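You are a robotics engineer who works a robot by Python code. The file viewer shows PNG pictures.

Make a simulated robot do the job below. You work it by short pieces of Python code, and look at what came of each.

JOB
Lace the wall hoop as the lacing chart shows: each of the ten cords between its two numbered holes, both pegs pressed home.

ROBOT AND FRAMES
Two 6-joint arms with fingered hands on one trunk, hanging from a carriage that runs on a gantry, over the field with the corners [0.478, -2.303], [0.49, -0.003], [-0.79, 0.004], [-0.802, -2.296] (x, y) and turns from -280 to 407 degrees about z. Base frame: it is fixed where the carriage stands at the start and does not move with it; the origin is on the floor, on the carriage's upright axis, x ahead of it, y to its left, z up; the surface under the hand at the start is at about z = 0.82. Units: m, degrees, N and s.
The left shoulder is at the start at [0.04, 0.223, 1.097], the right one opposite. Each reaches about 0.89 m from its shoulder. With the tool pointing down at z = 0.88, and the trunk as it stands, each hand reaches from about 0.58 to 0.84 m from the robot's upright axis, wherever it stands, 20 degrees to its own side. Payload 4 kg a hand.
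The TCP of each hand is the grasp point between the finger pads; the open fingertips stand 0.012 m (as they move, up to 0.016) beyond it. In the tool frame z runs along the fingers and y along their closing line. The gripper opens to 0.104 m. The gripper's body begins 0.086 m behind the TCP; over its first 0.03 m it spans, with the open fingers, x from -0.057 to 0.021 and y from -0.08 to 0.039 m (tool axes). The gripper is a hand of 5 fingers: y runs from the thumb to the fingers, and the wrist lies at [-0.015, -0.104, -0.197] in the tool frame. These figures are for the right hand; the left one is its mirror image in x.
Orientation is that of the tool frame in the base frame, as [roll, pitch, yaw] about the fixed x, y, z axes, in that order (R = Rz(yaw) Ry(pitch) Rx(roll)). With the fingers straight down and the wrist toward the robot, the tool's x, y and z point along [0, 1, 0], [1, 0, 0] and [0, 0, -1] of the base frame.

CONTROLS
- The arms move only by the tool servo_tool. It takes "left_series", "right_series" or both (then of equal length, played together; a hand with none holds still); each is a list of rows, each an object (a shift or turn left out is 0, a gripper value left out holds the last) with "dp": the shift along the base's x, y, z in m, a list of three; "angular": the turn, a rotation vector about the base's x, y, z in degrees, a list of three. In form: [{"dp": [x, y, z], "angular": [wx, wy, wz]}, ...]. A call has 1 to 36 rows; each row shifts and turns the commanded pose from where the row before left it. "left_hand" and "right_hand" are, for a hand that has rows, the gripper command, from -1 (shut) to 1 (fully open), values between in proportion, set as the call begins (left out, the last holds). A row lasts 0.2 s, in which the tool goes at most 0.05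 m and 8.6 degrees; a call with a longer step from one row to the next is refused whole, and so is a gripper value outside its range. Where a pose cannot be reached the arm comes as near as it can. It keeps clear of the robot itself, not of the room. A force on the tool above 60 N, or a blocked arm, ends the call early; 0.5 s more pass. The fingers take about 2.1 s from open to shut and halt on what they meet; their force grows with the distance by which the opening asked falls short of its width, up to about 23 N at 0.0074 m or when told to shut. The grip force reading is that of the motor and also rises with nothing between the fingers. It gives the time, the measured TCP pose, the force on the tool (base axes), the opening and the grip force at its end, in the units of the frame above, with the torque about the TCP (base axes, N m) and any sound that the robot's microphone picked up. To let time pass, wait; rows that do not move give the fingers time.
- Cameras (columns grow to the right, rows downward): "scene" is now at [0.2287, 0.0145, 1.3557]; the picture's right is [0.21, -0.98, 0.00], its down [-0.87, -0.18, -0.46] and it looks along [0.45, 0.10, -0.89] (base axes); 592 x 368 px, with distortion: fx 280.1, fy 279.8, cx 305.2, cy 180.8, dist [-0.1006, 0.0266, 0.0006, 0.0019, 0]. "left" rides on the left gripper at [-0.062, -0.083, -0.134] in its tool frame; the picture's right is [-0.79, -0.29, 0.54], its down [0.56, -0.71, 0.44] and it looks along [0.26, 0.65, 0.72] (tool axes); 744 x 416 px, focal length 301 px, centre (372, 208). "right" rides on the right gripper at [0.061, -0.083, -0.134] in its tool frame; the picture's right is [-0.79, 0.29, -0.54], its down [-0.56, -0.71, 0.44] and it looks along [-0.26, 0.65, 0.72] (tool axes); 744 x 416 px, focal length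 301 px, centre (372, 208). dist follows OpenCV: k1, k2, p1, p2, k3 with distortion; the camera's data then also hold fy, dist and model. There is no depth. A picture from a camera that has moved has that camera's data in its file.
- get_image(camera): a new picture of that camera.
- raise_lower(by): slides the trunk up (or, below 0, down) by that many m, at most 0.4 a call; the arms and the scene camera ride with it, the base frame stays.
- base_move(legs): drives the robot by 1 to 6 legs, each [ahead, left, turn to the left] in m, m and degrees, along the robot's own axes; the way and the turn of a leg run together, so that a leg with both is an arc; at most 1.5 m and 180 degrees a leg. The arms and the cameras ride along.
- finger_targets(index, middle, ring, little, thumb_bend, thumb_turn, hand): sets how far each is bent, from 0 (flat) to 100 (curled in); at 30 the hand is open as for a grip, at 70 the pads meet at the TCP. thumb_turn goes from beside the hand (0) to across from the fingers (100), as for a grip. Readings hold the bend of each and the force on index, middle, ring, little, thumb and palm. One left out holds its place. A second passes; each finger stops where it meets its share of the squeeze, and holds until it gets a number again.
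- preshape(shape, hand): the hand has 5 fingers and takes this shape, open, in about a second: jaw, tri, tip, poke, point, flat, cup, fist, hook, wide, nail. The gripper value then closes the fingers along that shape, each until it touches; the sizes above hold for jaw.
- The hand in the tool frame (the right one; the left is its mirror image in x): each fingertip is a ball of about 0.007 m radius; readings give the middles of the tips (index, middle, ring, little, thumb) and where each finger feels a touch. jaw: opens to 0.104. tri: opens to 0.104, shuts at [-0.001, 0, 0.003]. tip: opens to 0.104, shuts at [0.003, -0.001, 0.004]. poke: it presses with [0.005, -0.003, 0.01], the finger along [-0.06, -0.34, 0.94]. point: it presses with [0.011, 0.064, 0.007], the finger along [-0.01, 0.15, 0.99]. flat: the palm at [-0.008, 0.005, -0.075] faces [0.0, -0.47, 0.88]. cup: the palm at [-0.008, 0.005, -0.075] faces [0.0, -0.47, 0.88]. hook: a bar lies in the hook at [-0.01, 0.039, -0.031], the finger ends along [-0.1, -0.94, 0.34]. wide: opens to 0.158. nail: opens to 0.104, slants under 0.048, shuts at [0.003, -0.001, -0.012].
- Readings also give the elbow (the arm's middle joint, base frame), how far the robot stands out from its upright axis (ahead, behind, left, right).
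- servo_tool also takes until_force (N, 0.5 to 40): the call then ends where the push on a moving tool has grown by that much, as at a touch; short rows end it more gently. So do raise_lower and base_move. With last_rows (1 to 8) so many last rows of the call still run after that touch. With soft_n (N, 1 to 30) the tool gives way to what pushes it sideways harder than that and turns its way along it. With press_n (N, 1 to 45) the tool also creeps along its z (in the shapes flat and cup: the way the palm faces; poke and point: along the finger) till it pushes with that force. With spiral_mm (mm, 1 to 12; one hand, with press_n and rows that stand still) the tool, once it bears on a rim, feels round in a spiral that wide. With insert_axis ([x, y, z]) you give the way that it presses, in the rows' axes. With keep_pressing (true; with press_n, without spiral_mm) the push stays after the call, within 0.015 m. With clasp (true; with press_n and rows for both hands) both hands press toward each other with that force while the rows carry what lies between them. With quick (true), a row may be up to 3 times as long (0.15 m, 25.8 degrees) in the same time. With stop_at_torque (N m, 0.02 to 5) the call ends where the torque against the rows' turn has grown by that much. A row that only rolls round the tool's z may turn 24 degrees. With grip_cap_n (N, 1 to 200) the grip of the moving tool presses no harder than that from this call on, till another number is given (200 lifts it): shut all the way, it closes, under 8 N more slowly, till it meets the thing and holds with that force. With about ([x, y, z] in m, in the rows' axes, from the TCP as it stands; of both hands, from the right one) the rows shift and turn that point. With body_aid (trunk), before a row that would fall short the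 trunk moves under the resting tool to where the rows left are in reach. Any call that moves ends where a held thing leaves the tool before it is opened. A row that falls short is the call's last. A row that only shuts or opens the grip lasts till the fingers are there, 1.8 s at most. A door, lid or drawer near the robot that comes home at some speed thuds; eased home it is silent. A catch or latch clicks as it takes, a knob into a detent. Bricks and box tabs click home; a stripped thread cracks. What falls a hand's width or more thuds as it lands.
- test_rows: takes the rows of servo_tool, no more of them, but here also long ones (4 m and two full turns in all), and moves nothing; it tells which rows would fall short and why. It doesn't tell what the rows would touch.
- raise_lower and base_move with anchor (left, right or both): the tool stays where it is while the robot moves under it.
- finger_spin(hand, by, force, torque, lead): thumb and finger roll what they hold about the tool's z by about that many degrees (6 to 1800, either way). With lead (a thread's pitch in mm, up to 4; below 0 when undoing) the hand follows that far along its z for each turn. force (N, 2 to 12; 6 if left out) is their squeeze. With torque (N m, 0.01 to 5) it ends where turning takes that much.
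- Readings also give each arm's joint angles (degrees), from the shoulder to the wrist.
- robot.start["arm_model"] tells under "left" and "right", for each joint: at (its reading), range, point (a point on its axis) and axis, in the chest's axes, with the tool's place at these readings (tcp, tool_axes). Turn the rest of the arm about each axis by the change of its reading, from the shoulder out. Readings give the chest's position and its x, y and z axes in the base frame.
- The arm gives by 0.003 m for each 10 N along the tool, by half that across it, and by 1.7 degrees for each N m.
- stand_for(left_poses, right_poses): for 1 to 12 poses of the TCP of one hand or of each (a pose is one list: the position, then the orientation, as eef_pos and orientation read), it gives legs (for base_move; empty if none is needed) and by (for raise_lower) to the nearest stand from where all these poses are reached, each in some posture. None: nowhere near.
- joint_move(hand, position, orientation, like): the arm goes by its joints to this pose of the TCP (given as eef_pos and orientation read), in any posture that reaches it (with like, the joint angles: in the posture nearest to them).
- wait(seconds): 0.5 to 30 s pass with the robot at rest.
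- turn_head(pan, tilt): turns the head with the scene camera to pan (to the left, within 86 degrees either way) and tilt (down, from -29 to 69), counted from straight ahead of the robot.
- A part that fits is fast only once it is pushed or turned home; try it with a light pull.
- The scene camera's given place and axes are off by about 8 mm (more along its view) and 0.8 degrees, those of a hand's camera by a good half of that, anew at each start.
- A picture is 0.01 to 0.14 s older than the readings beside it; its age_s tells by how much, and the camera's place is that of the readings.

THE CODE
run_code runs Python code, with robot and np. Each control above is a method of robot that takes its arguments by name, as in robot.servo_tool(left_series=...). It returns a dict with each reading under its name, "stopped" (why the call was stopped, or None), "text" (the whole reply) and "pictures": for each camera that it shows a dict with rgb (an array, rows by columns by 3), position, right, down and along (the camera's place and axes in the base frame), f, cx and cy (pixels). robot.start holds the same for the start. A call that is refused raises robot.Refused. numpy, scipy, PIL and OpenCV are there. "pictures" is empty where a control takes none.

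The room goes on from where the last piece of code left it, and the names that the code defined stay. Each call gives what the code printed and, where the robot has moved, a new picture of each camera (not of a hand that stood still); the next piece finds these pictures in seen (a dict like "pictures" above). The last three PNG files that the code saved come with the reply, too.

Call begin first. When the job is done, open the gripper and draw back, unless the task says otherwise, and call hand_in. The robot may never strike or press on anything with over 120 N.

Request:
begin()

```text
The code runs in /workdir/runs/start0.
t: 0.0
left_eef_pos: [0.5936, 0.4251, 1.0165]
left_orientation: [-180.0, 0.0, 90.0]
left_contact_force: [-0.5, 0.9, -0.9]
left_moment: [0.02, -0.04, 0.02]
left_grip_width: 0.1038
left_gripper_force: 0.1
left_shape: jaw
left_bend: [30.0, 30.0, 30.0, 30.0, 30.0, 98.0]
left_finger forces: [0.0, 0.0, 0.0, 0.0, 0.1, 0.1]
left_fingertips: [[-0.0108, 0.0585, 0.003], [0.0096, 0.0592, 0.004], [0.0304, 0.0589, 0.0001], [0.0548, 0.055, -0.0182], [-0.0006, -0.0594, 0.0023]]
left_joint angles: [56.9, 26.4, 0.0, 95.2, 27.4, -114.5, 2.5]
left_elbow: [0.3136, 0.3776, 0.9539]
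right_eef_pos: [0.6222, 0.0393, 1.1137]
right_orientation: [-180.0, 0.0, 89.9]
right_contact_force: [0.2, -0.9, 0.5]
right_moment: [0.01, 0.01, 0.0]
right_grip_width: 0.1038
right_gripper_force: 0.1
right_shape: jaw
right_bend: [30.0, 30.0, 30.0, 30.0, 30.0, 98.0]
right_finger forces: [0.0, 0.0, 0.0, 0.0, 0.0, 0.0]
right_fingertips: [[0.011, 0.0574, 0.0022], [-0.0101, 0.059, 0.0035], [-0.0312, 0.0594, -0.0001], [-0.0543, 0.0547, -0.0179], [0.0002, -0.0588, 0.0023]]
right_joint angles: [77.8, -23.5, 0.0, 72.7, 160.6, 114.8, -172.5]
right_elbow: [0.3544, -0.0853, 1.0601]
trunk travel left (down, up): [-0.35, 0.45]
robot x, y, heading: [-0.0031, 0.0019, 0.0]
stands out: [0.697, 0.094, 0.487, 0.296]
chest position: [-0.0003, -0.0007, 1.0966]
chest axes: [[1.0, 0.0, 0.0], [0.0, 1.0, 0.0], [0.0, 0.0, 1.0]]
head pan, tilt: [11.9, 62.6]
at 0 s; pictures: scene, right, left
```

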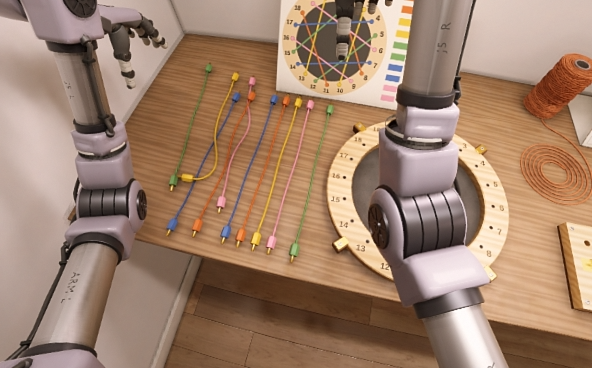

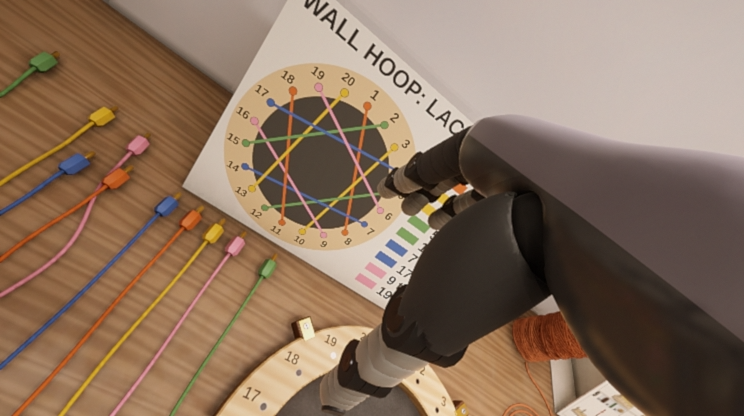

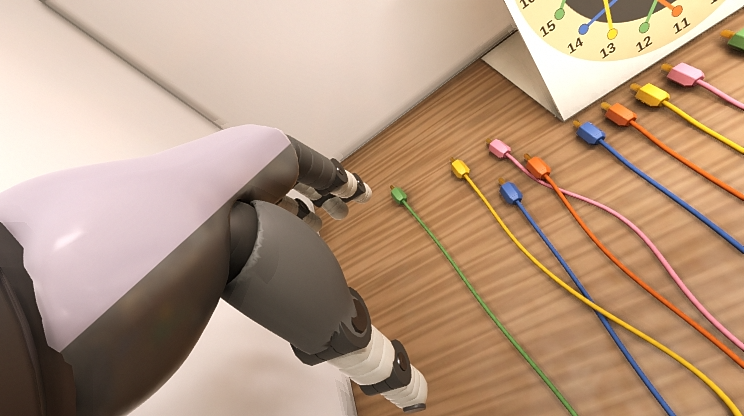

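```python
import numpy as np, cv2, json, os
from PIL import Image
s=robot.start
for k,v in s.items():
    if k not in('pictures','text'): print(k,v)
for c,p in s['pictures'].items():
    print(c,{k:(v if k!='rgb' else v.shape) for k,v in p.items()})
print(os.listdir('.'))
print([m for m in dir(robot) if not m.startswith('_')])
Image.fromarray(s['pictures']['scene']['rgb']).resize((1776,1104),Image.BICUBIC).save('a.png')
```

```text
stopped None
t 0.0
left_eef_pos [0.5936, 0.4251, 1.0165]
left_orientation [-180.0, 0.0, 90.0]
left_contact_force [-0.5, 0.9, -0.9]
left_moment [0.02, -0.04, 0.02]
left_grip_width 0.1038
left_gripper_force 0.1
left_shape jaw
left_bend [30.0, 30.0, 30.0, 30.0, 30.0, 98.0]
left_finger forces [0.0, 0.0, 0.0, 0.0, 0.1, 0.1]
left_fingertips [[-0.0108, 0.0585, 0.003], [0.0096, 0.0592, 0.004], [0.0304, 0.0589, 0.0001], [0.0548, 0.055, -0.0182], [-0.0006, -0.0594, 0.0023]]
left_joint angles [56.9, 26.4, 0.0, 95.2, 27.4, -114.5, 2.5]
left_elbow [0.3136, 0.3776, 0.9539]
right_eef_pos [0.6222, 0.0393, 1.1137]
right_orientation [-180.0, 0.0, 89.9]
right_contact_force [0.2, -0.9, 0.5]
right_moment [0.01, 0.01, 0.0]
right_grip_width 0.1038
right_gripper_force 0.1
right_shape jaw
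right_bend [30.0, 30.0, 30.0, 30.0, 30.0, 98.0]
right_finger forces [0.0, 0.0, 0.0, 0.0, 0.0, 0.0]
right_fingertips [[0.011, 0.0574, 0.0022], [-0.0101, 0.059, 0.0035], [-0.0312, 0.0594, -0.0001], [-0.0543, 0.0547, -0.0179], [0.0002, -0.0588, 0.0023]]
right_joint angles [77.8, -23.5, 0.0, 72.7, 160.6, 114.8, -172.5]
right_elbow [0.3544, -0.0853, 1.0601]
trunk travel left (down, up) [-0.35, 0.45]
robot x, y, heading [-0.0031, 0.0019, 0.0]
stands out [0.697, 0.094, 0.487, 0.296]
chest position [-0.0003, -0.0007, 1.0966]
chest axes [[1.0, 0.0, 0.0], [0.0, 1.0, 0.0], [0.0, 0.0, 1.0]]
head pan, tilt [11.9, 62.6]
arm_model {'left': {'at': [56.91, 26.43, 0.0, 95.17, 27.38, -114.51, 2.53], 'range': [[-66.0, 170.0], [-23.0, 147.0], [0.0, 0.0], [2.0, 144.0], [-164.0, 164.0], [-115.0, 115.0], [-172.0, 172.0]], 'point': [[0.04, 0.1523, 0.0], [0.04, 0.223, 0.0], [0.1174, 0.2689, -0.0505], [0.3147, 0.3761, -0.1429], [0.3859, 0.3856, -0.0685], [0.4881, 0.4397, 0.1177], [0.5212, 0.4397, 0.0737]], 'axis': [[0.0, -1.0, 0.0], [0.546, 0.0, 0.8378], [0.0, 0.0, 0.0], [0.3729, -0.8955, -0.243], [-0.4761, 0.0401, -0.8785], [-0.0352, -0.999, -0.0265], [-0.6019, 0.0, 0.7986]], 'slides': [False, False, False, False, False, False, False], 'tcp': [0.5925, 0.4247, -0.0796], 'tool_axes': [[0.0, 1.0, 0.0], [1.0, 0.0, 0.0001], [0.0001, 0.0, -1.0]]}, 'right': {'at': [77.84, -23.49, 0.0, 72.73, 160.57, 114.76, -172.46], 'range': [[-66.0, 170.0], [-23.0, 147.0], [0.0, 0.0], [2.0, 144.0], [-164.0, 164.0], [-115.0, 115.0], [-172.0, 172.0]], 'point': [[0.04, -0.1524, 0.0], [0.04, -0.223, 0.0], [0.1325, -0.1818, -0.0199], [0.3549, -0.0858, -0.0369], [0.4251, -0.0626, 0.0354], [0.5167, 0.0243, 0.2145], [0.5498, 0.0243, 0.1706]], 'axis': [[0.0, -1.0, 0.0], [-0.2106, 0.0, -0.9776], [0.0, 0.0, 0.0], [0.3897, -0.9171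, -0.0839], [0.4672, 0.1183, 0.8762], [-0.1035, 0.9915, -0.0787], [0.6016, -0.0006, -0.7988]], 'slides': [False, False, False, False, False, False, False], 'tcp': [0.6212, 0.0392, 0.0172], 'tool_axes': [[0.0013, 1.0, 0.0003], [1.0, -0.0013, -0.0002], [-0.0002, 0.0003, -1.0]]}}
scene {'position': array([0.2287, 0.0145, 1.3557]), 'right': array([ 0.2066, -0.9784,  0.    ]), 'down': array([-0.8687, -0.1835, -0.4602]), 'along': array([ 0.4502,  0.0951, -0.8878]), 'f': 280.1, 'cx': 305.2, 'cy': 180.8, 'fy': 279.8, 'dist': array([-0.1006,  0.0266,  0.0006,  0.0019,  0.    ]), 'model': 'radial', 'age_s': 0.02, 'rgb': (368, 592, 3)}
right {'position': array([0.5389, 0.1006, 1.2481]), 'right': array([ 0.2874, -0.7894,  0.5425]), 'down': array([-0.7072, -0.5568, -0.4356]), 'along': array([ 0.6459, -0.2585, -0.7183]), 'f': 300.7, 'cx': 372.0, 'cy': 208.0, 'age_s': 0.035, 'rgb': (416, 744, 3)}
left {'position': array([0.5089, 0.3625, 1.1513]), 'right': array([-0.2882, -0.79  , -0.5412]), 'down': array([-0.7061,  0.5571, -0.4371]), 'along': array([ 0.6468,  0.2562, -0.7184]), 'f': 300.7, 'cx': 372.0, 'cy': 208.0, 'age_s': 0.041, 'rgb': (416, 744, 3)}
['now.json', '.link', '.new', '.mark', '.shown', 'printed.txt', 'pics']
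['Refused', 'start']
at 0 s; pictures: a.png
```

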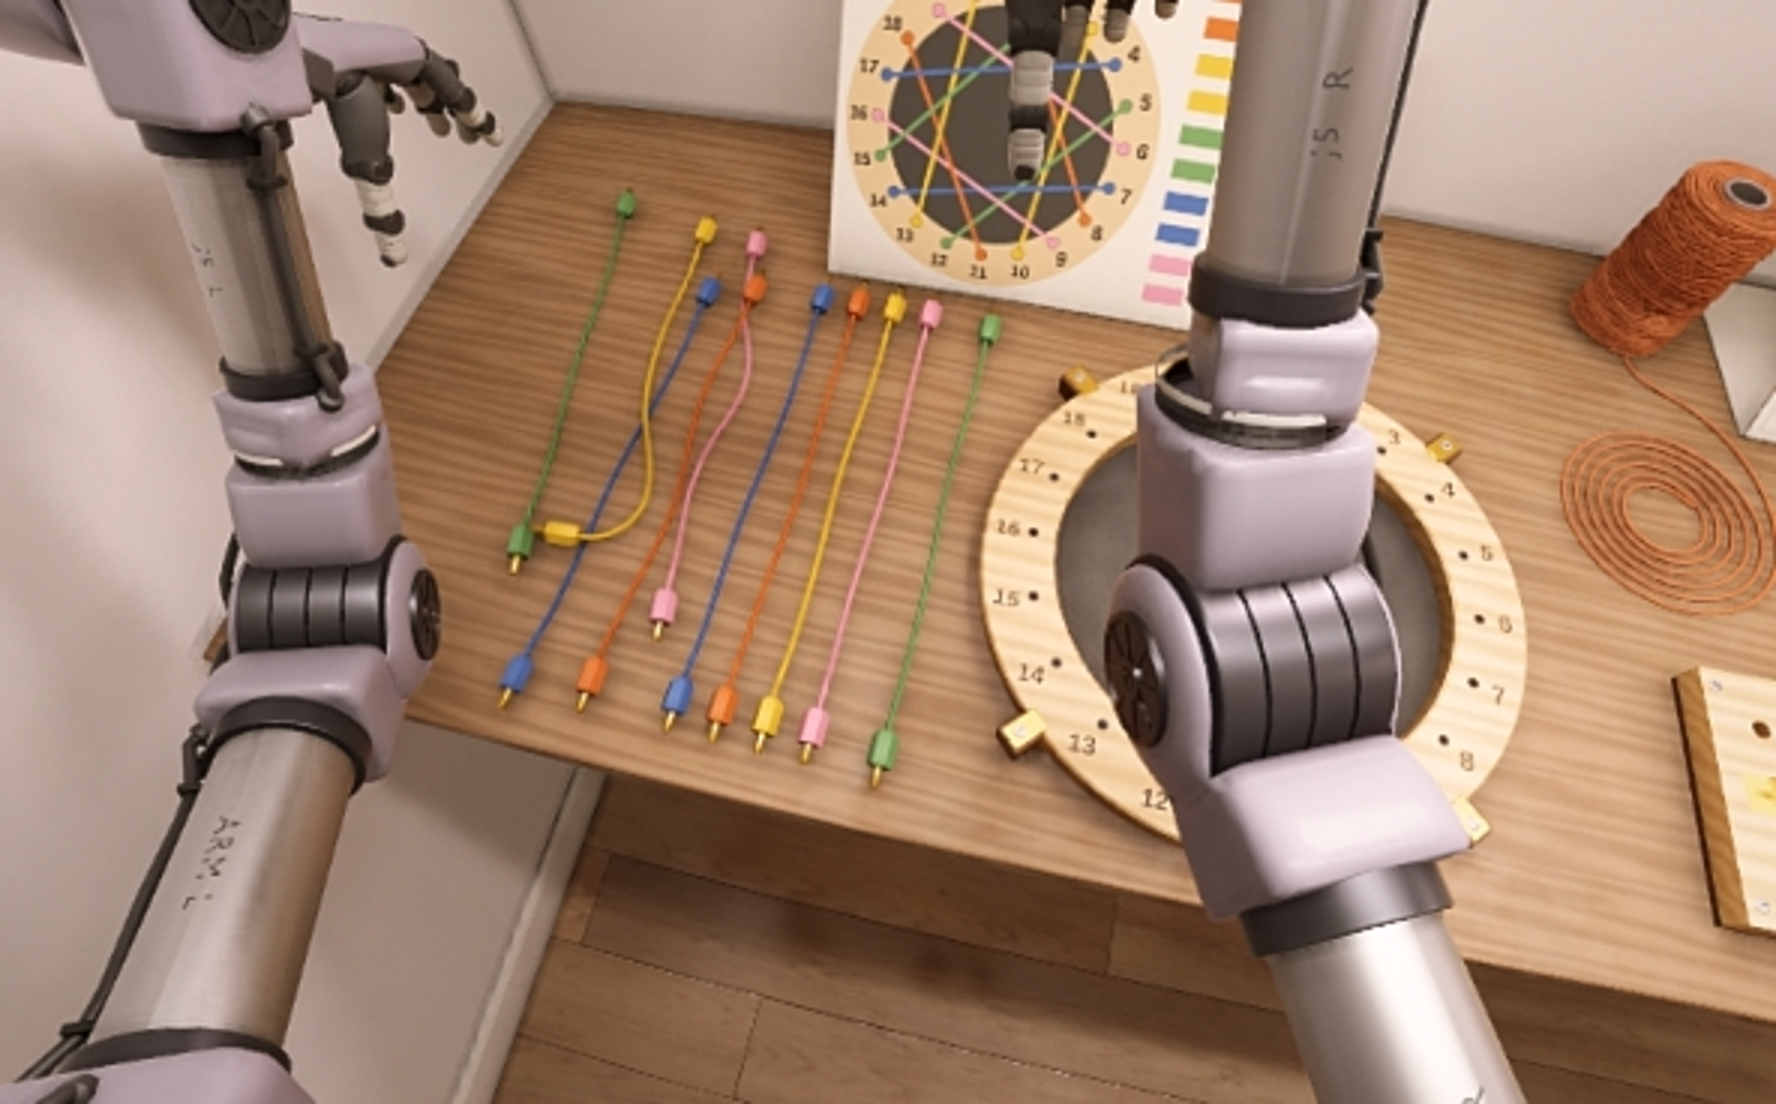

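```python
import time
from scipy.spatial.transform import Rotation as Rot
np.set_printoptions(precision=4,suppress=True,linewidth=160)
ST={'last':robot.start}
def upd(r):
    ST['last']={**ST['last'],**r}
    return r
def pose(h):
    r=ST['last']
    return np.array(r[h+'_eef_pos'],float), Rot.from_euler('xyz',r[h+'_orientation'],degrees=True).as_matrix()
def eul(R): return Rot.from_matrix(R).as_euler('xyz',degrees=True).tolist()
def rows_to(p0,R0,p1,R1,step=0.04,astep=7.5,nmin=1):
    dp=np.array(p1)-p0
    rv=Rot.from_matrix(R1@R0.T).as_rotvec(degrees=True)
    n=int(max(nmin,np.ceil(np.linalg.norm(dp)/step),np.ceil(np.linalg.norm(rv)/astep)))
    return [{'dp':(dp/n).tolist(),'angular':(rv/n).tolist()} for _ in range(n)]
def brief(h,r=None):
    r=r or ST['last']
    print(h,'t',r['t'],'pos',r[h+'_eef_pos'],'ori',r[h+'_orientation'],'F',r[h+'_contact_force'],'w',r[h+'_grip_width'],'gf',r[h+'_gripper_force'],'J',r[h+'_joint angles'],'stop',r['stopped'])
r=robot.test_rows(right_series=[{'dp':[0,-0.15,0]},{'dp':[-0.02,-0.15,0]},{'dp':[-0.03,-0.1,0]}])
print(r['text'])
```

```text
right hand would fall short: row 1, 2, 3 (row 1: joint 2, 4, 5, 6 at its end (1 is at the shoulder); short by 0.141 m and 0.0 degrees; the last pose is in reach with the trunk moved by 0.15 m; with body_aid the robot looks for a place from which the rows are in reach)
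right fingertips at the last pose, as now bent (base frame): [[0.629, -0.35, 1.111], [0.63, -0.371, 1.11], [0.63, -0.392, 1.114], [0.626, -0.416, 1.132], [0.512, -0.361, 1.112]]
at 0 s; pictures: scene
```

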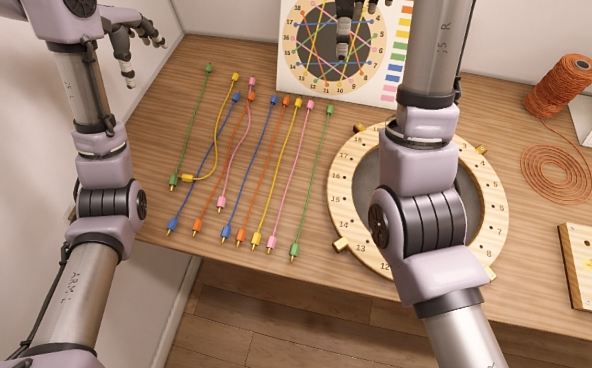

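```python
from scipy.optimize import least_squares
AM=robot.start['arm_model']
def rodr(a,th):
    a=np.asarray(a,float);K=np.array([[0,-a[2],a[1]],[a[2],0,-a[0]],[-a[1],a[0],0]])
    return np.eye(3)+np.sin(th)*K+(1-np.cos(th))*K@K
JI=[0,1,3,4,5,6]
MD={}
for h in('left','right'):
    m=AM[h]
    ax=np.array(m['axis'],float)[JI]; ax/=np.linalg.norm(ax,axis=1)[:,None]
    T=np.array(m['tool_axes'],float).T
    u,_,vt=np.linalg.svd(T);T=u@vt
    MD[h]=dict(ax=ax,pt=np.array(m['point'],float)[JI],q0=np.array(m['at'],float)[JI],rng=np.array(m['range'],float)[JI],tcp=np.array(m['tcp'],float),T=T)
def fk(h,q,full=False):
    m=MD[h];R=np.eye(3);t=np.zeros(3);P=[];A=[]
    for i in range(6):
        P.append(R@m['pt'][i]+t);A.append(R@m['ax'][i])
        Ri=rodr(m['ax'][i],np.radians(q[i]-m['q0'][i]))
        t=R@(m['pt'][i]-Ri@m['pt'][i])+t;R=R@Ri
    if full: return R@m['tcp']+t,R@m['T'],np.array(P),np.array(A)
    return R@m['tcp']+t,R@m['T']
def rotvec(R):
    return Rot.from_matrix(R).as_rotvec()
def ik1(h,p,R,q,it=60):
    q=np.array(q,float);m=MD[h]
    for k in range(it):
        pp,RR,P,A=fk(h,q,True)
        e=np.r_[p-pp,0.3*rotvec(R@RR.T)]
        if np.linalg.norm(e)<1e-5: break
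        J=np.r_[np.cross(A,pp-P).T,0.3*A.T]
        dq=np.degrees(J.T@np.linalg.solve(J@J.T+1e-5*np.eye(6),e))
        s=np.abs(dq).max()
        if s>25: dq*=25/s
        q=q+dq
    q=(q+180)%360-180
    return q,np.linalg.norm(e)
def margin(h,q):
    g=MD[h]['rng'];return np.minimum(q-g[:,0],g[:,1]-q).min()
def ikall(h,p,R,n=24,seed=0):
    rs=np.random.RandomState(seed);g=MD[h]['rng'];out=[]
    for k in range(n):
        q,e=ik1(h,p,R,g[:,0]+rs.rand(6)*(g[:,1]-g[:,0]))
        if e<1e-4 and not any(np.abs(q-o).max()<1 for o in out): out.append(q)
    return sorted(out,key=lambda q:-margin(h,q))
def chest():
    r=ST['last'];return np.array(r['chest position'],float),np.array(r['chest axes'],float).T
def q_now(h): return np.array(ST['last'][h+'_joint angles'],float)[JI]
def q7(q): return [float(q[0]),float(q[1]),0.0]+[float(x) for x in q[2:]]
for h in MD:
    print(h,fk(h,MD[h]['q0'],True)[2], MD[h]['T'])
    for q in ikall(h,*fk(h,MD[h]['q0'])): print(q,margin(h,q))
print(robot.start['text'])
```

```text
left [[ 0.04    0.1523  0.    ]
 [ 0.04    0.223   0.    ]
 [ 0.3147  0.3761 -0.1429]
 [ 0.3859  0.3856 -0.0685]
 [ 0.4881  0.4397  0.1177]
 [ 0.5212  0.4397  0.0737]] [[ 0.      1.      0.0001]
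 [ 1.      0.      0.    ]
 [ 0.      0.0001 -1.    ]]
[-28.604  137.8863  82.3977 -33.1601  30.4373 169.9302] 2.0698182152502795
[  56.91   26.43   95.17   27.38 -114.51    2.53] 0.489977680084678
[  58.0211   41.4954   81.2512 -140.3312  104.3764  174.0353] -2.0352523891314718
[-27.1739 152.7435  96.6992 144.4757 -20.0723   8.9625] -5.743484551227368
[139.8503  21.6249 -69.6418  -8.7373 -32.6226 -13.7572] -71.64182175182093
right [[ 0.04   -0.1524  0.    ]
 [ 0.04   -0.223   0.    ]
 [ 0.3549 -0.0858 -0.0369]
 [ 0.4251 -0.0626  0.0354]
 [ 0.5167  0.0243  0.2145]
 [ 0.5498  0.0243  0.1706]] [[ 0.0013  1.     -0.0002]
 [ 1.     -0.0013  0.0003]
 [ 0.0003 -0.0002 -1.    ]]
[  77.8399  -23.4902   72.7303  160.5696  114.7602 -172.4603] -0.4902168611951083
[  78.8454  -36.5748   62.0692  -27.8565 -108.0482   17.1241] -13.574793007569866
[ -30.3096 -142.9323   63.9348 -161.206   -46.1213   21.6588] -119.93233556291301
[ -90.7792 -146.1242  -43.7801  159.6683 -100.3815   24.2167] -123.12417075402522
[ -29.5733 -156.7559   71.4586   13.766    41.0949 -168.888 ] -133.75587063401474
t: 0.0
left_eef_pos: [0.5936, 0.4251, 1.0165]
left_orientation: [-180.0, 0.0, 90.0]
left_contact_force: [-0.5, 0.9, -0.9]
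left_moment: [0.02, -0.04, 0.02]
left_grip_width: 0.1038
left_gripper_force: 0.1
left_shape: jaw
left_bend: [30.0, 30.0, 30.0, 30.0, 30.0, 98.0]
left_finger forces: [0.0, 0.0, 0.0, 0.0, 0.1, 0.1]
left_fingertips: [[-0.0108, 0.0585, 0.003], [0.0096, 0.0592, 0.004], [0.0304, 0.0589, 0.0001], [0.0548, 0.055, -0.0182], [-0.0006, -0.0594, 0.0023]]
left_joint angles: [56.9, 26.4, 0.0, 95.2, 27.4, -114.5, 2.5]
left_elbow: [0.3136, 0.3776, 0.9539]
right_eef_pos: [0.6222, 0.0393, 1.1137]
right_orientation: [-180.0, 0.0, 89.9]
right_contact_force: [0.2, -0.9, 0.5]
right_moment: [0.01, 0.01, 0.0]
right_grip_width: 0.1038
right_gripper_force: 0.1
right_shape: jaw
right_bend: [30.0, 30.0, 30.0, 30.0, 30.0, 98.0]
right_finger forces: [0.0, 0.0, 0.0, 0.0, 0.0, 0.0]
right_fingertips: [[0.011, 0.0574, 0.0022], [-0.0101, 0.059, 0.0035], [-0.0312, 0.0594, -0.0001], [-0.0543, 0.0547, -0.0179], [0.0002, -0.0588, 0.0023]]
right_joint angles: [77.8, -23.5, 0.0, 72.7, 160.6, 114.8, -172.5]
right_elbow: [0.3544, -0.0853, 1.0601]
trunk travel left (down, up): [-0.35, 0.45]
robot x, y, heading: [-0.0031, 0.0019, 0.0]
stands out: [0.697, 0.094, 0.487, 0.296]
chest position: [-0.0003, -0.0007, 1.0966]
chest axes: [[1.0, 0.0, 0.0], [0.0, 1.0, 0.0], [0.0, 0.0, 1.0]]
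head pan, tilt: [11.9, 62.6]
at 0 s; pictures: none, as the robot has not moved
```

```python
r=upd(robot.raise_lower(by=0.2)); brief('right'); print(r['chest position'])
r=upd(robot.base_move(legs=[[-0.15,0,0]])); brief('right'); print(r['chest position'],r['robot x, y, heading'])
q=np.array([45,35,95,-25,-100,0.])
p,R=fk('right',q); c,C=chest()
print(c+C@p,eul(C@R))
```

```text
right t 3.0 pos [0.6216, 0.0383, 1.3137] ori [-180.0, 0.0, 89.9] F [0.1, -0.8, 0.5] w 0.1038 gf 0.0 J [77.8, -23.5, 0.0, 72.8, 160.6, 114.8, -172.5] stop None
[-0.0001, -0.0008, 1.296]
right t 4.6 pos [0.4715, 0.0394, 1.3145] ori [-180.0, 0.0, 89.9] F [-0.3, 0.6, -0.9] w 0.104 gf 0.1 J [77.9, -23.5, 0.0, 72.7, 160.6, 114.8, -172.5] stop None
[-0.1493, -0.0007, 1.2965] [-0.1481, -0.0002, -0.0]
[ 0.3406 -0.6327  1.2464] [158.38702209073324, 35.83035127624817, 38.175040392208174]
at 5 s; pictures: scene, right, left
```

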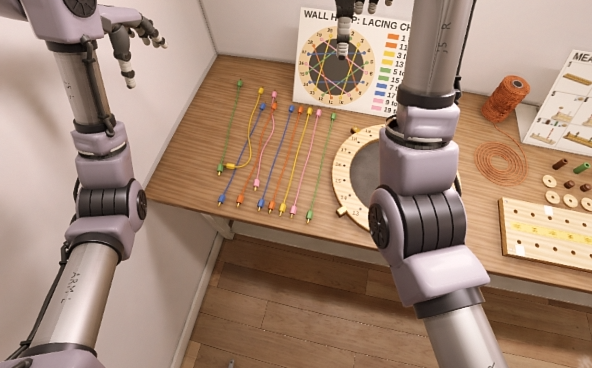

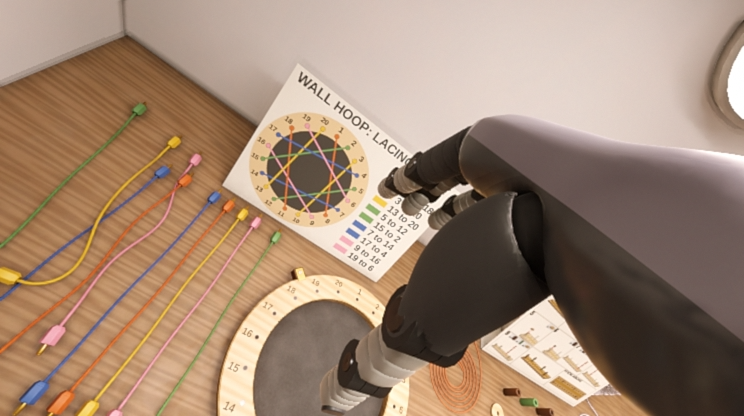

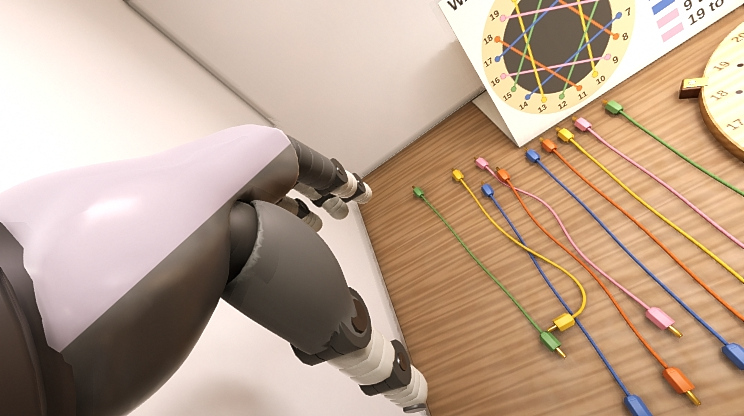

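```python
Rdown=np.array([[0,1,0],[1,0,0],[0,0,-1.]]).T
def Rz(a): return rodr([0,0,1],np.radians(a))
def Ry(a): return rodr([0,1,0],np.radians(a))
def Rx(a): return rodr([1,0,0],np.radians(a))
c,C=chest()
p=np.array([0.42,-0.45,1.2]);R=Ry(-20)@Rdown
sol=ikall('right',C.T@(p-c),C.T@R)
for q in sol: print(q,margin('right',q))
q=[q for q in sol if margin('right',q)>0 and q[4]<0 and abs(q[3])<90][0]
r=upd(robot.joint_move(hand='right',position=p.tolist(),orientation=eul(R),like=q7(q)));brief('right')
print(r['text'])
```

```text
[-13.8606 110.6859 116.1172  44.5007 -25.9576  70.3143] 27.882841139556888
[ 30.517   50.8936 116.1304  44.6285 -81.2834  20.2323] 27.869584280249057
[ -15.9659  119.4495   95.35    -78.0565   15.1094 -161.8008] 10.199225308759424
[  32.8711   63.7311   96.6292 -118.735    68.9285 -173.62  ] -1.6199840089404631
[148.2386  56.0814 -84.6814 170.3048   6.0854 133.5697] -86.68138449463339
[147.7028  34.9134 -88.9125 -13.4488  -1.7138 -21.4646] -90.91253437126626
Traceback (most recent call last):
  File "code5", line 11, in <module>
    r=upd(robot.joint_move(hand='right',position=p.tolist(),orientation=eul(R),like=q7(q)));brief('right')
          ~~~~~~~~~~~~~~~~^^^^^^^^^^^^^^^^^^^^^^^^^^^^^^^^^^^^^^^^^^^^^^^^^^^^^^^^^^^^^^^^
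Refused: it found no way there; nothing moved
at 5 s; pictures: scene
```

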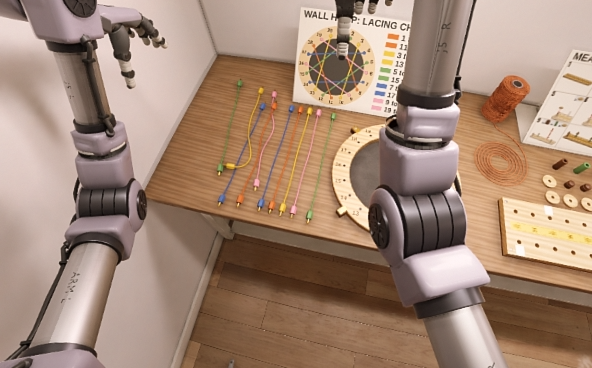

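```python
def wpose(h,q):
    c,C=chest();p,R=fk(h,q);return c+C@p,C@R
def jmove(h,q):
    p,R=wpose(h,q)
    r=upd(robot.joint_move(hand=h,position=p.tolist(),orientation=eul(R),like=q7(q)));brief(h);return r
seq=[[50,10,95,150,75,-160],[30,30,100,140,25,-150],[30,30,100,60,-20,-40],[30.5,50.9,116.1,44.6,-81.3,20.2]]
for q in seq: print(wpose('right',np.array(q,float))[0])
for q in seq:
    try: jmove('right',np.array(q,float))
    except robot.Refused as e: print(q,e);break
```

```text
[ 0.5743 -0.3568  1.2332]
[ 0.5559 -0.4414  1.2492]
[ 0.5581 -0.3749  1.2445]
[ 0.42   -0.4503  1.1997]
[50, 10, 95, 150, 75, -160] it found no way there; nothing moved
at 5 s; pictures: scene
```

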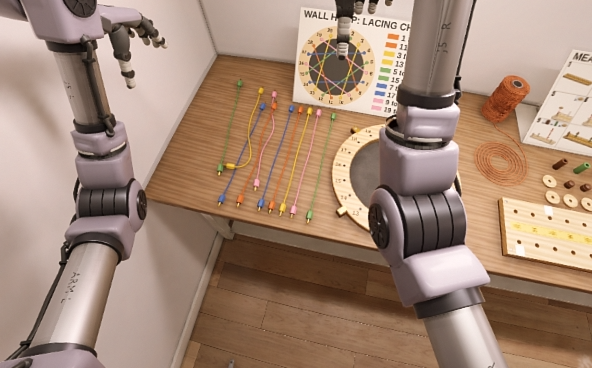

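```python
def rows_from_poses(p0,R0,poses):
    rows=[]
    for p,R in poses:
        rows+=rows_to(p0,R0,p,R,step=0.045,astep=8.0);p0,R0=np.array(p),R
    return rows
def jpath_rows(h,q1,n=None):
    q0=q_now(h);q1=np.array(q1,float)
    n=n or int(max(2,np.ceil(np.abs(q1-q0).max()/4)))
    P=[wpose(h,q0+(q1-q0)*k/n) for k in range(n+1)]
    return rows_from_poses(*P[0],P[1:])
rows=jpath_rows('right',[55,5,90,150,85,-160])
print(len(rows))
r=robot.test_rows(right_series=rows);print(r['text'])
r=upd(robot.servo_tool(right_series=rows));brief('right')
```

```text
15
every row is in reach
right fingertips at the last pose, as now bent (base frame): [[0.625, -0.334, 1.245], [0.613, -0.351, 1.245], [0.599, -0.366, 1.249], [0.574, -0.377, 1.263], [0.537, -0.28, 1.189]]
right t 8.1 pos [0.5762, -0.311, 1.2203] ori [150.3, 1.0, 52.1] F [0.1, -0.3, -0.6] w 0.104 gf 0.1 J [54.9, 5.2, 0.0, 90.1, 150.4, 84.9, -160.1] stop None
at 8 s; pictures: scene, right
```

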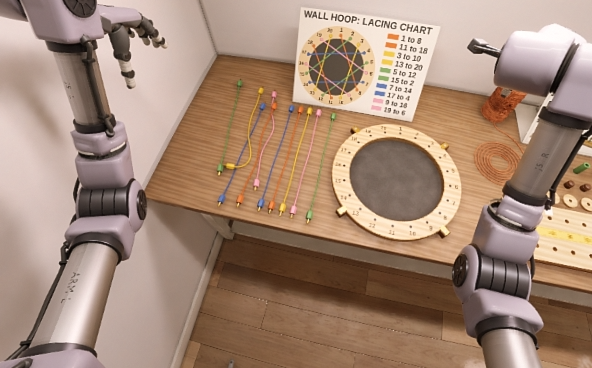

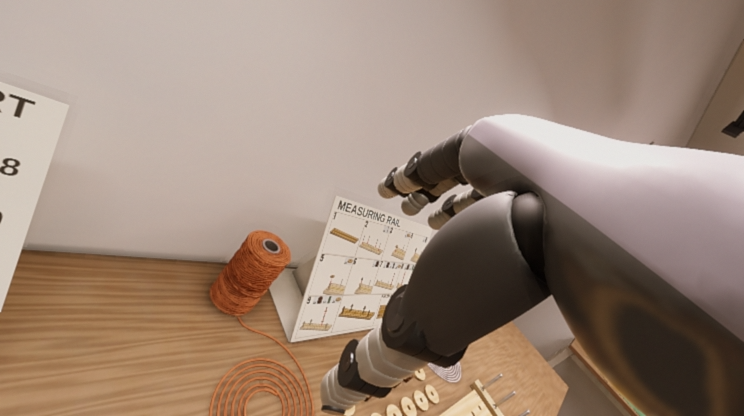

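```python
for q in seq[1:]:
    try: jmove('right',np.array(q,float))
    except robot.Refused as e: print(q,e);break
def grab(cam):
    r=robot.get_image(camera=cam);return r['pictures'][cam]
def crop(img,box,s,name):
    im=Image.fromarray(img).crop(box);im.resize((int(im.width*s),int(im.height*s)),Image.BICUBIC).save(name)
P=grab('scene');crop(P['rgb'],(200,0,480,250),5,'a.png')
```

```text
[30, 30, 100, 140, 25, -150] it found no way there; nothing moved
at 8 s; pictures: scene, a.png
```

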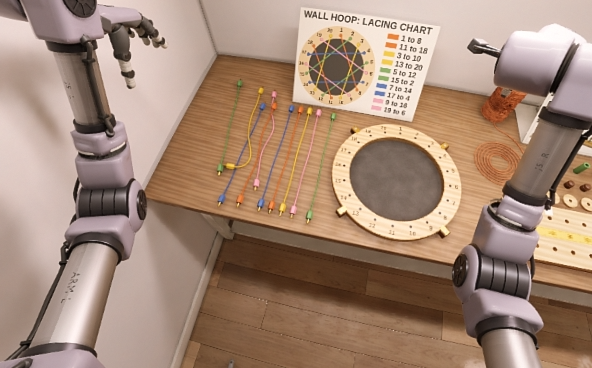

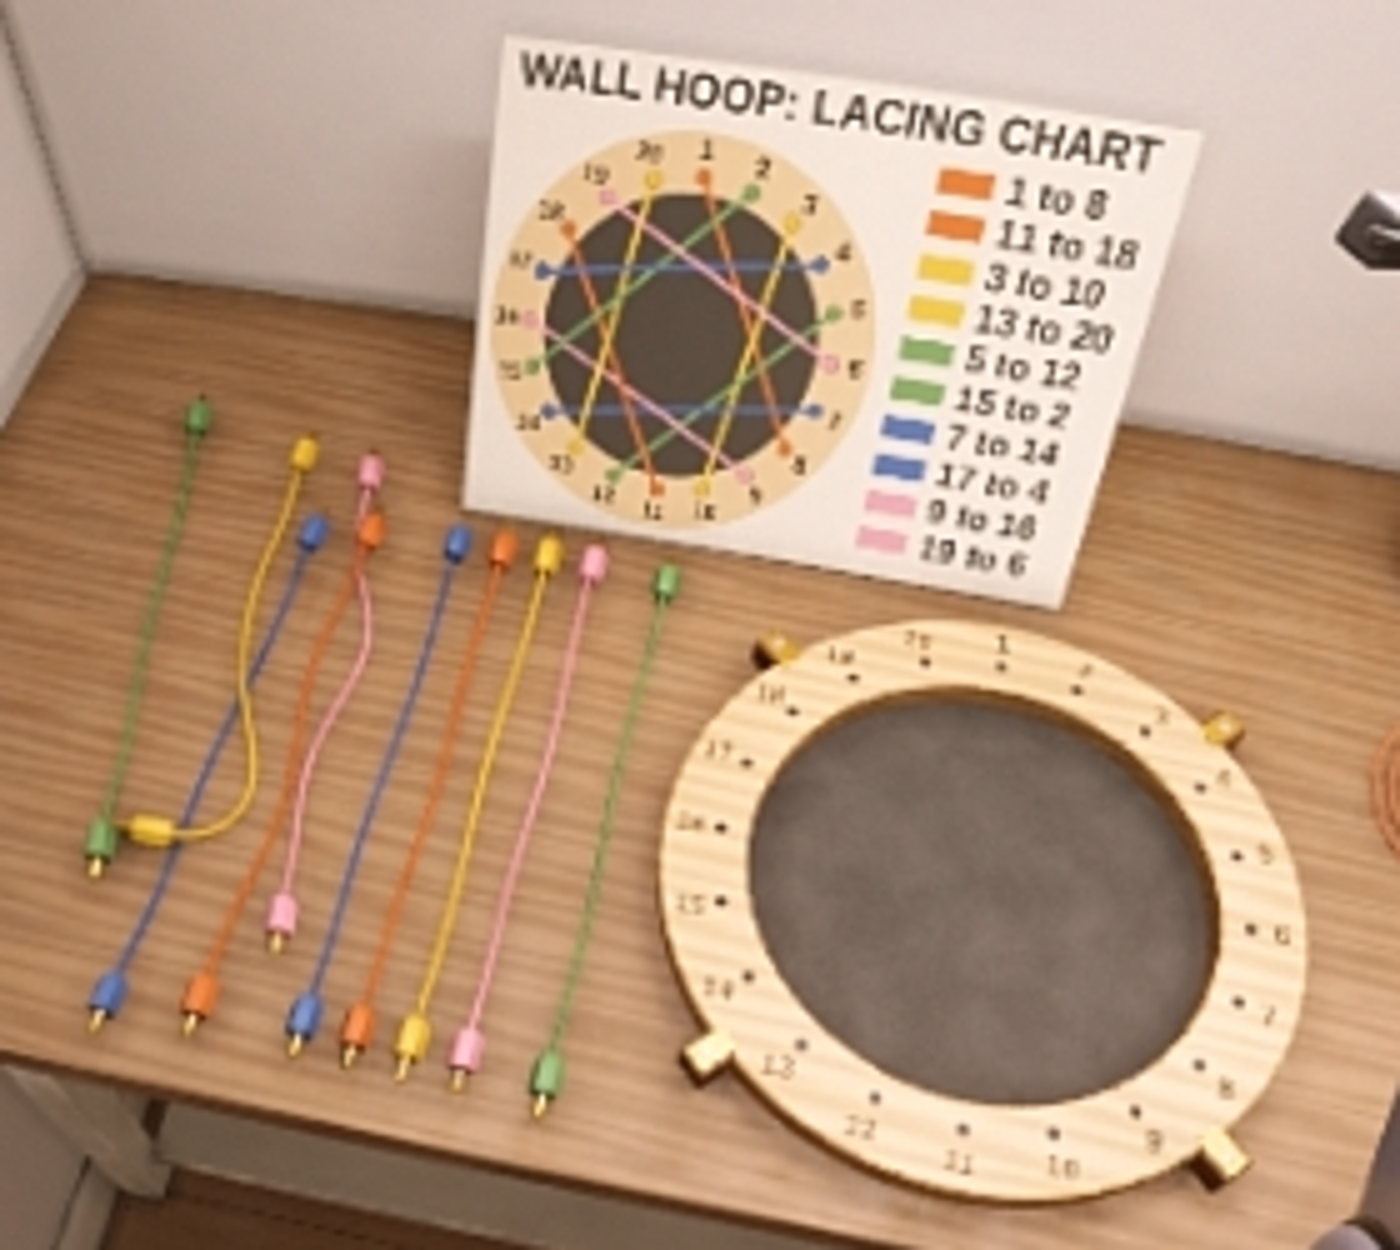

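```python
def camK(P): return np.array([[P['f'],0,P['cx']],[0,P.get('fy',P['f']),P['cy']],[0,0,1.]])
def camR(P): return np.array([P['right'],P['down'],P['along']],float).T
def ray(P,uv):
    uv=np.array(uv,float).reshape(-1,1,2)
    d=P.get('dist',None)
    n=cv2.undistortPointsIter(uv,camK(P),None if d is None else np.array(d,float),None,None,(3,50,1e-9)).reshape(-1,2) if hasattr(cv2,'undistortPointsIter') else cv2.undistortPoints(uv,camK(P),None if d is None else np.array(d,float)).reshape(-1,2)
    v=np.c_[n,np.ones(len(n))]@camR(P).T
    return v/np.linalg.norm(v,axis=1)[:,None]
def onz(P,uv,z):
    v=ray(P,uv);o=np.array(P['position']);return o+v*((z-o[2])/v[:,2])[:,None]
def proj(P,X):
    X=np.array(X,float).reshape(-1,3);c=(X-np.array(P['position']))@camR(P)
    x=c[:,0]/c[:,2];y=c[:,1]/c[:,2]
    d=P.get('dist',None)
    if d is not None:
        r2=x*x+y*y;k=1+d[0]*r2+d[1]*r2*r2+d[4]*r2**3
        x,y=x*k+2*d[2]*x*y+d[3]*(r2+2*x*x),y*k+d[2]*(r2+2*y*y)+2*d[3]*x*y
    return np.c_[P['f']*x+P['cx'],P.get('fy',P['f'])*y+P['cy']]
hp=np.array([(1001,666),(1077,690),(1146,731),(1201,788),(1237,856),(1250,929),(1238,1002),(1199,1065),(1135,1111),(1053,1133),(963,1130),(875,1098),(801,1044),(748,976),(721,902),(721,828),(747,763),(793,711),(853,678),(925,662)])/5+[200,0]
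H=onz(P,hp,0.84);print(H,H.mean(0),np.linalg.norm(H-H.mean(0),axis=1))
pg=np.array([(198,415),(100,840),(305,453),(152,830),(313,532),(108,992),(371,470),(282,915),(372,530),(199,995),(457,543),(304,1015),(503,550),(357,1025),(548,553),(413,1036),(594,564),(467,1048),(666,582),(547,1072)])/5+[200,0]
G=onz(P,pg,0.826);print(G.reshape(-1,6))
print('chart',onz(P,np.array([(463,508),(1062,608)])/5+[200,0],0.82),'corner',onz(P,[(218,55),(146,200),(400,252),(480,92)],0.82))
```

```text
[[ 0.6737 -0.1705  0.84  ]
 [ 0.6654 -0.2196  0.84  ]
 [ 0.643  -0.2637  0.84  ]
 [ 0.6073 -0.2979  0.84  ]
 [ 0.5627 -0.3189  0.84  ]
 [ 0.514  -0.3253  0.84  ]
 [ 0.4649 -0.317   0.84  ]
 [ 0.4214 -0.2941  0.84  ]
 [ 0.387  -0.2587  0.84  ]
 [ 0.3654 -0.2144  0.84  ]
 [ 0.3574 -0.166   0.84  ]
 [ 0.366  -0.1175  0.84  ]
 [ 0.3891 -0.0743  0.84  ]
 [ 0.4238 -0.04    0.84  ]
 [ 0.4672 -0.0184  0.84  ]
 [ 0.5163 -0.0113  0.84  ]
 [ 0.5652 -0.0203  0.84  ]
 [ 0.6097 -0.0433  0.84  ]
 [ 0.6433 -0.0777  0.84  ]
 [ 0.6661 -0.1219  0.84  ]] [ 0.5154 -0.1685  0.84  ] [0.1582 0.1584 0.1591 0.1586 0.1576 0.1568 0.1568 0.1569 0.1569 0.1569 0.158  0.1579 0.1577 0.1578 0.1577 0.1572 0.1564 0.1567 0.1568 0.1577]
[[0.7958 0.4122 0.826  0.4392 0.3552 0.826 ]
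 [0.7735 0.3233 0.826  0.4524 0.3261 0.826 ]
 [0.7021 0.2962 0.826  0.3445 0.3159 0.826 ]
 [0.7665 0.2722 0.826  0.4131 0.2313 0.826 ]
 [0.7119 0.2567 0.826  0.3539 0.2635 0.826 ]
 [0.7121 0.1965 0.826  0.3546 0.201  0.826 ]
 [0.7123 0.1644 0.826  0.355  0.17   0.826 ]
 [0.716  0.1339 0.826  0.3551 0.1375 0.826 ]
 [0.7129 0.1015 0.826  0.3544 0.1063 0.826 ]
 [0.7075 0.0514 0.826  0.3497 0.0598 0.826 ]]
chart [[ 0.7497  0.2014  0.82  ]
 [ 0.7493 -0.2148  0.82  ]] corner [[ 0.9384  0.555   0.82  ]
 [ 0.2932  0.5408  0.82  ]
 [ 0.2966 -0.196   0.82  ]
 [ 0.9542 -0.4673  0.82  ]]
at 8 s; pictures: none, as the robot has not moved
```

```python
def R_pick(th,t=50):   # pin heading th, index side down
    t=np.radians(t)
    return Rz(th)@np.array([[-np.cos(t),0,-np.sin(t)],[0,1,0],[np.sin(t),0,-np.cos(t)]]).T
def R_ins(psi,t=50):   # psi: heading of tool y
    return Rz(psi-90)@Ry(90)@R_pick(0,t)
for name,p,R in [('pick',[0.71,0.13,0.83],R_pick(0)),('pick45',[0.65,0.15,0.83],R_pick(45)),('hi',[0.6,0.1,1.2],R_ins(0)),('ins1',[0.67,-0.17,0.86],R_ins(0)),('ins11',[0.36,-0.17,0.86],R_ins(0))]:
  for cz in(1.1,1.25):
    for b in([0,0,0],[-0.1,-0.1,0],[0.1,-0.3,30]):
        c=np.array([b[0],b[1],cz]);C=Rz(b[2])
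        print(name,cz,b,[np.round(q).astype(int).tolist() for q in ikall('right',C.T@(np.array(p)-c),C.T@R,n=16) if margin('right',q)>0])
```

```text
pick 1.1 [0, 0, 0] [[45, -22, 56, -161, 53, 76]]
pick 1.1 [-0.1, -0.1, 0] []
pick 1.1 [0.1, -0.3, 30] []
pick 1.25 [0, 0, 0] [[47, -19, 20, -134, 25, 46]]
pick 1.25 [-0.1, -0.1, 0] []
pick 1.25 [0.1, -0.3, 30] [[50, -20, 28, 160, 20, 126]]
pick45 1.1 [0, 0, 0] [[56, -16, 34, -130, 79, 35]]
pick45 1.1 [-0.1, -0.1, 0] []
pick45 1.1 [0.1, -0.3, 30] [[48, -17, 51, -144, 62, 59]]
pick45 1.25 [0, 0, 0] []
pick45 1.25 [-0.1, -0.1, 0] []
pick45 1.25 [0.1, -0.3, 30] [[51, -15, 15, -122, 39, 28]]
hi 1.1 [0, 0, 0] [[79, -17, 75, -163, 104, -139]]
hi 1.1 [-0.1, -0.1, 0] []
hi 1.1 [0.1, -0.3, 30] []
hi 1.25 [0, 0, 0] []
hi 1.25 [-0.1, -0.1, 0] []
hi 1.25 [0.1, -0.3, 30] []
ins1 1.1 [0, 0, 0] [[40, 5, 88, 36, -85, 24], [42, 17, 71, -130, 75, -169]]
ins1 1.1 [-0.1, -0.1, 0] [[60, -7, 50, 27, -67, 18]]
ins1 1.1 [0.1, -0.3, 30] [[19, -13, 122, -2, -90, 41], [19, 20, 117, -155, 82, -124]]
ins1 1.25 [0, 0, 0] [[33, 4, 73, 39, -67, 10]]
ins1 1.25 [-0.1, -0.1, 0] []
ins1 1.25 [0.1, -0.3, 30] [[6, -9, 109, 2, -63, 40], [6, 15, 104, -158, 57, -133]]
ins11 1.1 [0, 0, 0] [[-8, 66, 136, -114, 48, -124]]
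ins11 1.1 [-0.1, -0.1, 0] [[14, 11, 123, -140, 89, -147]]
ins11 1.1 [0.1, -0.3, 30] []
ins11 1.25 [0, 0, 0] [[-21, 38, 119, -118, 45, -159], [-22, 13, 137, 39, -68, 25]]
ins11 1.25 [-0.1, -0.1, 0] [[-1, 8, 108, -139, 65, -166], [-2, -18, 120, 18, -80, 10]]
ins11 1.25 [0.1, -0.3, 30] []
at 8 s; pictures: none, as the robot has not moved
```

```python
def fing(h):
    r=ST['last'];print(r[h+'_shape'],'w',r[h+'_grip_width'],'bend',r[h+'_bend'],'tips',r[h+'_fingertips'],'ff',r[h+'_finger forces'])
def grip(h,v,n=1,**kw):
    r=upd(robot.servo_tool(**{h+'_series':[{'dp':[0,0,0]}]*n,h+'_hand':v},**kw));return r
ims=[]
for sh in('tip','tri','nail'):
    r=upd(robot.preshape(shape=sh,hand='left'));fing('left')
    for v in(-0.4,-0.7,-1):
        r=grip('left',v,2);fing('left')
        if v==-0.7: ims.append(r['pictures']['left']['rgb'])
Image.fromarray(np.vstack(ims)).save('a.png')
print(r['text'])
```

```text
tip w 0.099 bend [32.0, 90.0, 93.0, 92.0, 30.0, 98.0] tips [[-0.0108, 0.0562, 0.003], [0.01, -0.0024, -0.0427], [0.0258, -0.0068, -0.0519], [0.0428, -0.0097, -0.0557], [-0.0006, -0.0594, 0.0023]] ff [0.1, 0.0, 0.0, 0.0, 0.0, 0.0]
tip w 0.0315 bend [58.0, 93.0, 95.0, 96.0, 57.0, 100.0] tips [[-0.0084, 0.0224, 0.0038], [0.0097, -0.0043, -0.0473], [0.0259, -0.0066, -0.0548], [0.042, -0.0101, -0.0622], [0.0006, -0.0237, 0.0016]] ff [0.0, 0.0, 0.0, 0.0, 0.1, 0.0]
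tip w 0.0144 bend [65.0, 93.0, 95.0, 96.0, 65.0, 100.0] tips [[-0.0074, 0.0145, 0.0036], [0.0097, -0.0043, -0.0473], [0.0259, -0.0066, -0.0548], [0.042, -0.0101, -0.0622], [0.0002, -0.0158, 0.0024]] ff [0.0, 0.0, 0.0, 0.1, 0.1, 0.0]
Traceback (most recent call last):
  File "code11", line 11, in <module>
    if v==-0.7: ims.append(r['pictures']['left']['rgb'])
                           ~~~~~~~~~~~~~^^^^^^^^
KeyError: 'left'
at 13 s; pictures: scene, left
```

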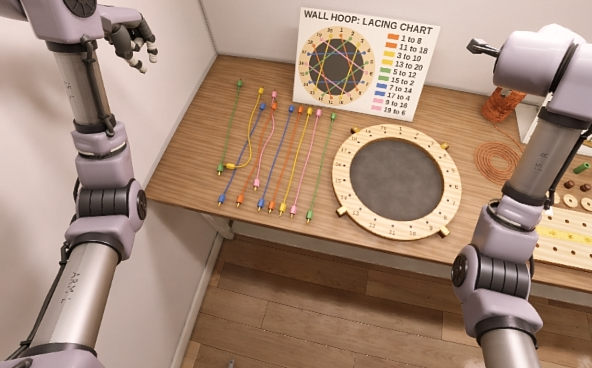

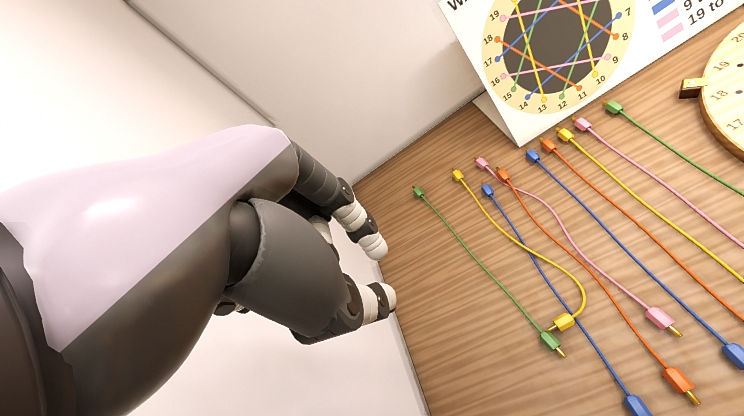

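```python
ims=[]
for sh in('tri','nail','tip'):
    r=upd(robot.preshape(shape=sh,hand='left'));fing('left')
    for v in(-0.55,-0.7,-1):
        r=grip('left',v,2);fing('left')
        if v==-0.7: ims.append(grab('left')['rgb'])
Image.fromarray(np.vstack(ims)).save('a.png')
print(r['text'])
```

```text
tri w 0.0962 bend [32.0, 32.0, 95.0, 96.0, 34.0, 98.0] tips [[-0.0111, 0.0562, 0.0038], [0.0095, 0.0561, 0.0043], [0.0259, -0.0066, -0.0548], [0.042, -0.0101, -0.0622], [0.0008, -0.0584, 0.0018]] ff [0.1, 0.1, 0.0, 0.0, 0.0, 0.1]
tri w 0.0222 bend [62.0, 61.0, 95.0, 96.0, 61.0, 100.0] tips [[-0.0068, 0.0171, 0.0045], [0.0105, 0.019, 0.0042], [0.0259, -0.0066, -0.0548], [0.042, -0.0101, -0.0622], [0.0, -0.0194, 0.0029]] ff [0.0, 0.1, 0.0, 0.0, 0.0, 0.1]
tri w 0.0159 bend [64.0, 64.0, 95.0, 96.0, 64.0, 100.0] tips [[-0.0071, 0.0144, 0.0045], [0.0103, 0.0143, 0.0039], [0.0259, -0.0066, -0.0548], [0.042, -0.0101, -0.0622], [0.0, -0.0168, 0.003]] ff [0.0, 0.0, 0.0, 0.0, 0.1, 0.0]
tri w 0.0 bend [70.0, 72.0, 98.0, 98.0, 70.0, 100.0] tips [[-0.0061, 0.0038, 0.0038], [0.0101, 0.0, 0.0018], [0.0258, -0.007, -0.059], [0.0419, -0.0092, -0.0642], [0.0002, -0.0019, 0.0015]] ff [0.1, 0.0, 0.1, 0.1, 0.0, 0.0]
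nail w 0.0958 bend [32.0, 93.0, 95.0, 96.0, 34.0, 98.0] tips [[-0.011, 0.0551, 0.0034], [0.0097, -0.0054, -0.0462], [0.0258, -0.0059, -0.0547], [0.0419, -0.0103, -0.0615], [0.0002, -0.0524, 0.0033]] ff [0.0, 0.1, 0.0, 0.0, 0.0, 0.0]
nail w 0.0227 bend [72.0, 93.0, 95.0, 96.0, 50.0, 100.0] tips [[-0.0069, 0.0169, -0.0113], [0.0098, -0.0032, -0.0488], [0.0261, -0.0072, -0.0558], [0.0419, -0.0103, -0.0615], [0.0001, -0.0189, -0.0129]] ff [0.0, 0.0, 0.0, 0.0, 0.1, 0.0]
nail w 0.0154 bend [73.0, 93.0, 95.0, 96.0, 50.0, 100.0] tips [[-0.007, 0.0142, -0.0114], [0.0103, -0.005, -0.0471], [0.026, -0.0076, -0.056], [0.0419, -0.0103, -0.0615], [-0.0016, -0.0154, -0.0122]] ff [0.1, 0.0, 0.0, 0.0, 0.0, 0.1]
nail w 0.0001 bend [77.0, 95.0, 97.0, 98.0, 56.0, 100.0] tips [[-0.0066, 0.0006, -0.0138], [0.0091, -0.0039, -0.0507], [0.0249, -0.0081, -0.058], [0.0414, -0.0098, -0.065], [0.0026, -0.005, -0.015]] ff [0.0, 0.1, 0.1, 0.0, 0.1, 0.1]
tip w 0.0952 bend [32.0, 93.0, 95.0, 96.0, 35.0, 98.0] tips [[-0.0095, 0.054, 0.0041], [0.0105, -0.0043, -0.0471], [0.0256, -0.0073, -0.0565], [0.0416, -0.0102, -0.0624], [0.0008, -0.0553, 0.0025]] ff [0.0, 0.0, 0.1, 0.0, 0.0, 0.0]
tip w 0.0235 bend [62.0, 93.0, 95.0, 96.0, 61.0, 100.0] tips [[-0.0072, 0.0178, 0.0036], [0.0105, -0.0043, -0.0471], [0.026, -0.0067, -0.0546], [0.0414, -0.0098, -0.0608], [0.0004, -0.0197, 0.0025]] ff [0.0, 0.0, 0.0, 0.0, 0.1, 0.0]
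tip w 0.0175 bend [66.0, 93.0, 95.0, 96.0, 63.0, 100.0] tips [[-0.0069, 0.0131, 0.0037], [0.0105, -0.0043, -0.0471], [0.026, -0.0067, -0.0546], [0.0422, -0.0102, -0.0616], [0.0001, -0.0162, 0.002]] ff [0.0, 0.0, 0.0, 0.0, 0.1, 0.0]
tip w 0.0001 bend [75.0, 95.0, 97.0, 98.0, 75.0, 100.0] tips [[-0.0058, -0.01, -0.0005], [0.0101, -0.0038, -0.0505], [0.0256, -0.0072, -0.0572], [0.0418, -0.0098, -0.0637], [0.0037, 0.0035, -0.0021]] ff [0.1, 0.1, 0.1, 0.0, 0.1, 0.1]
t: 30.6
left_eef_pos: [0.4433, 0.4247, 1.2156]
left_orientation: [-180.0, 0.0, 90.0]
left_contact_force: [-0.6, -0.5, 0.9]
left_mean force: [0.07, -0.15, 0.1]
left_moment: [-0.02, 0.01, 0.01]
left_grip_width: 0.0001
left_gripper_force: 23.1
left_shape: tip
left_bend: [75.0, 95.0, 97.0, 98.0, 75.0, 100.0]
left_finger forces: [0.1, 0.1, 0.1, 0.0, 0.1, 0.1]
left_fingertips: [[-0.0058, -0.01, -0.0005], [0.0101, -0.0038, -0.0505], [0.0256, -0.0072, -0.0572], [0.0418, -0.0098, -0.0637], [0.0037, 0.0035, -0.0021]]
left_joint angles: [56.9, 26.4, 0.0, 95.2, 27.4, -114.6, 2.5]
left_elbow: [0.1652, 0.3776, 1.1536]
right_eef_pos: [0.5774, -0.3107, 1.2182]
right_orientation: [150.1, 1.0, 52.1]
right_contact_force: [-0.6, 0.3, -0.3]
right_mean force: [-0.02, -0.01, 0.04]
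right_moment: [0.04, -0.01, 0.0]
right_grip_width: 0.104
right_gripper_force: 0.1
right_shape: jaw
right_bend: [30.0, 30.0, 30.0, 30.0, 30.0, 98.0]
right_finger forces: [0.0, 0.1, 0.1, 0.0, 0.0, 0.1]
right_fingertips: [[0.011, 0.0574, 0.0022], [-0.0101, 0.059, 0.0035], [-0.0312, 0.0594, -0.0001], [-0.0543, 0.0547, -0.0179], [0.0002, -0.0588, 0.0023]]
right_joint angles: [55.0, 5.1, 0.0, 90.1, 150.2, 84.9, -160.1]
right_elbow: [0.1876, -0.2542, 1.1236]
left joints allow a turn about the tool's z of: [40.0, -10.0]
trunk travel left (down, up): [-0.549, 0.251]
robot x, y, heading: [-0.1486, -0.0002, -0.0]
stands out: [0.786, 0.094, 0.487, 0.387]
chest position: [-0.1496, -0.0007, 1.2965]
chest axes: [[1.0, 0.0001, 0.0], [-0.0001, 1.0, 0.0], [0.0, 0.0, 1.0]]
head pan, tilt: [11.9, 62.6]
at 31 s; pictures: scene, left, a.png
```

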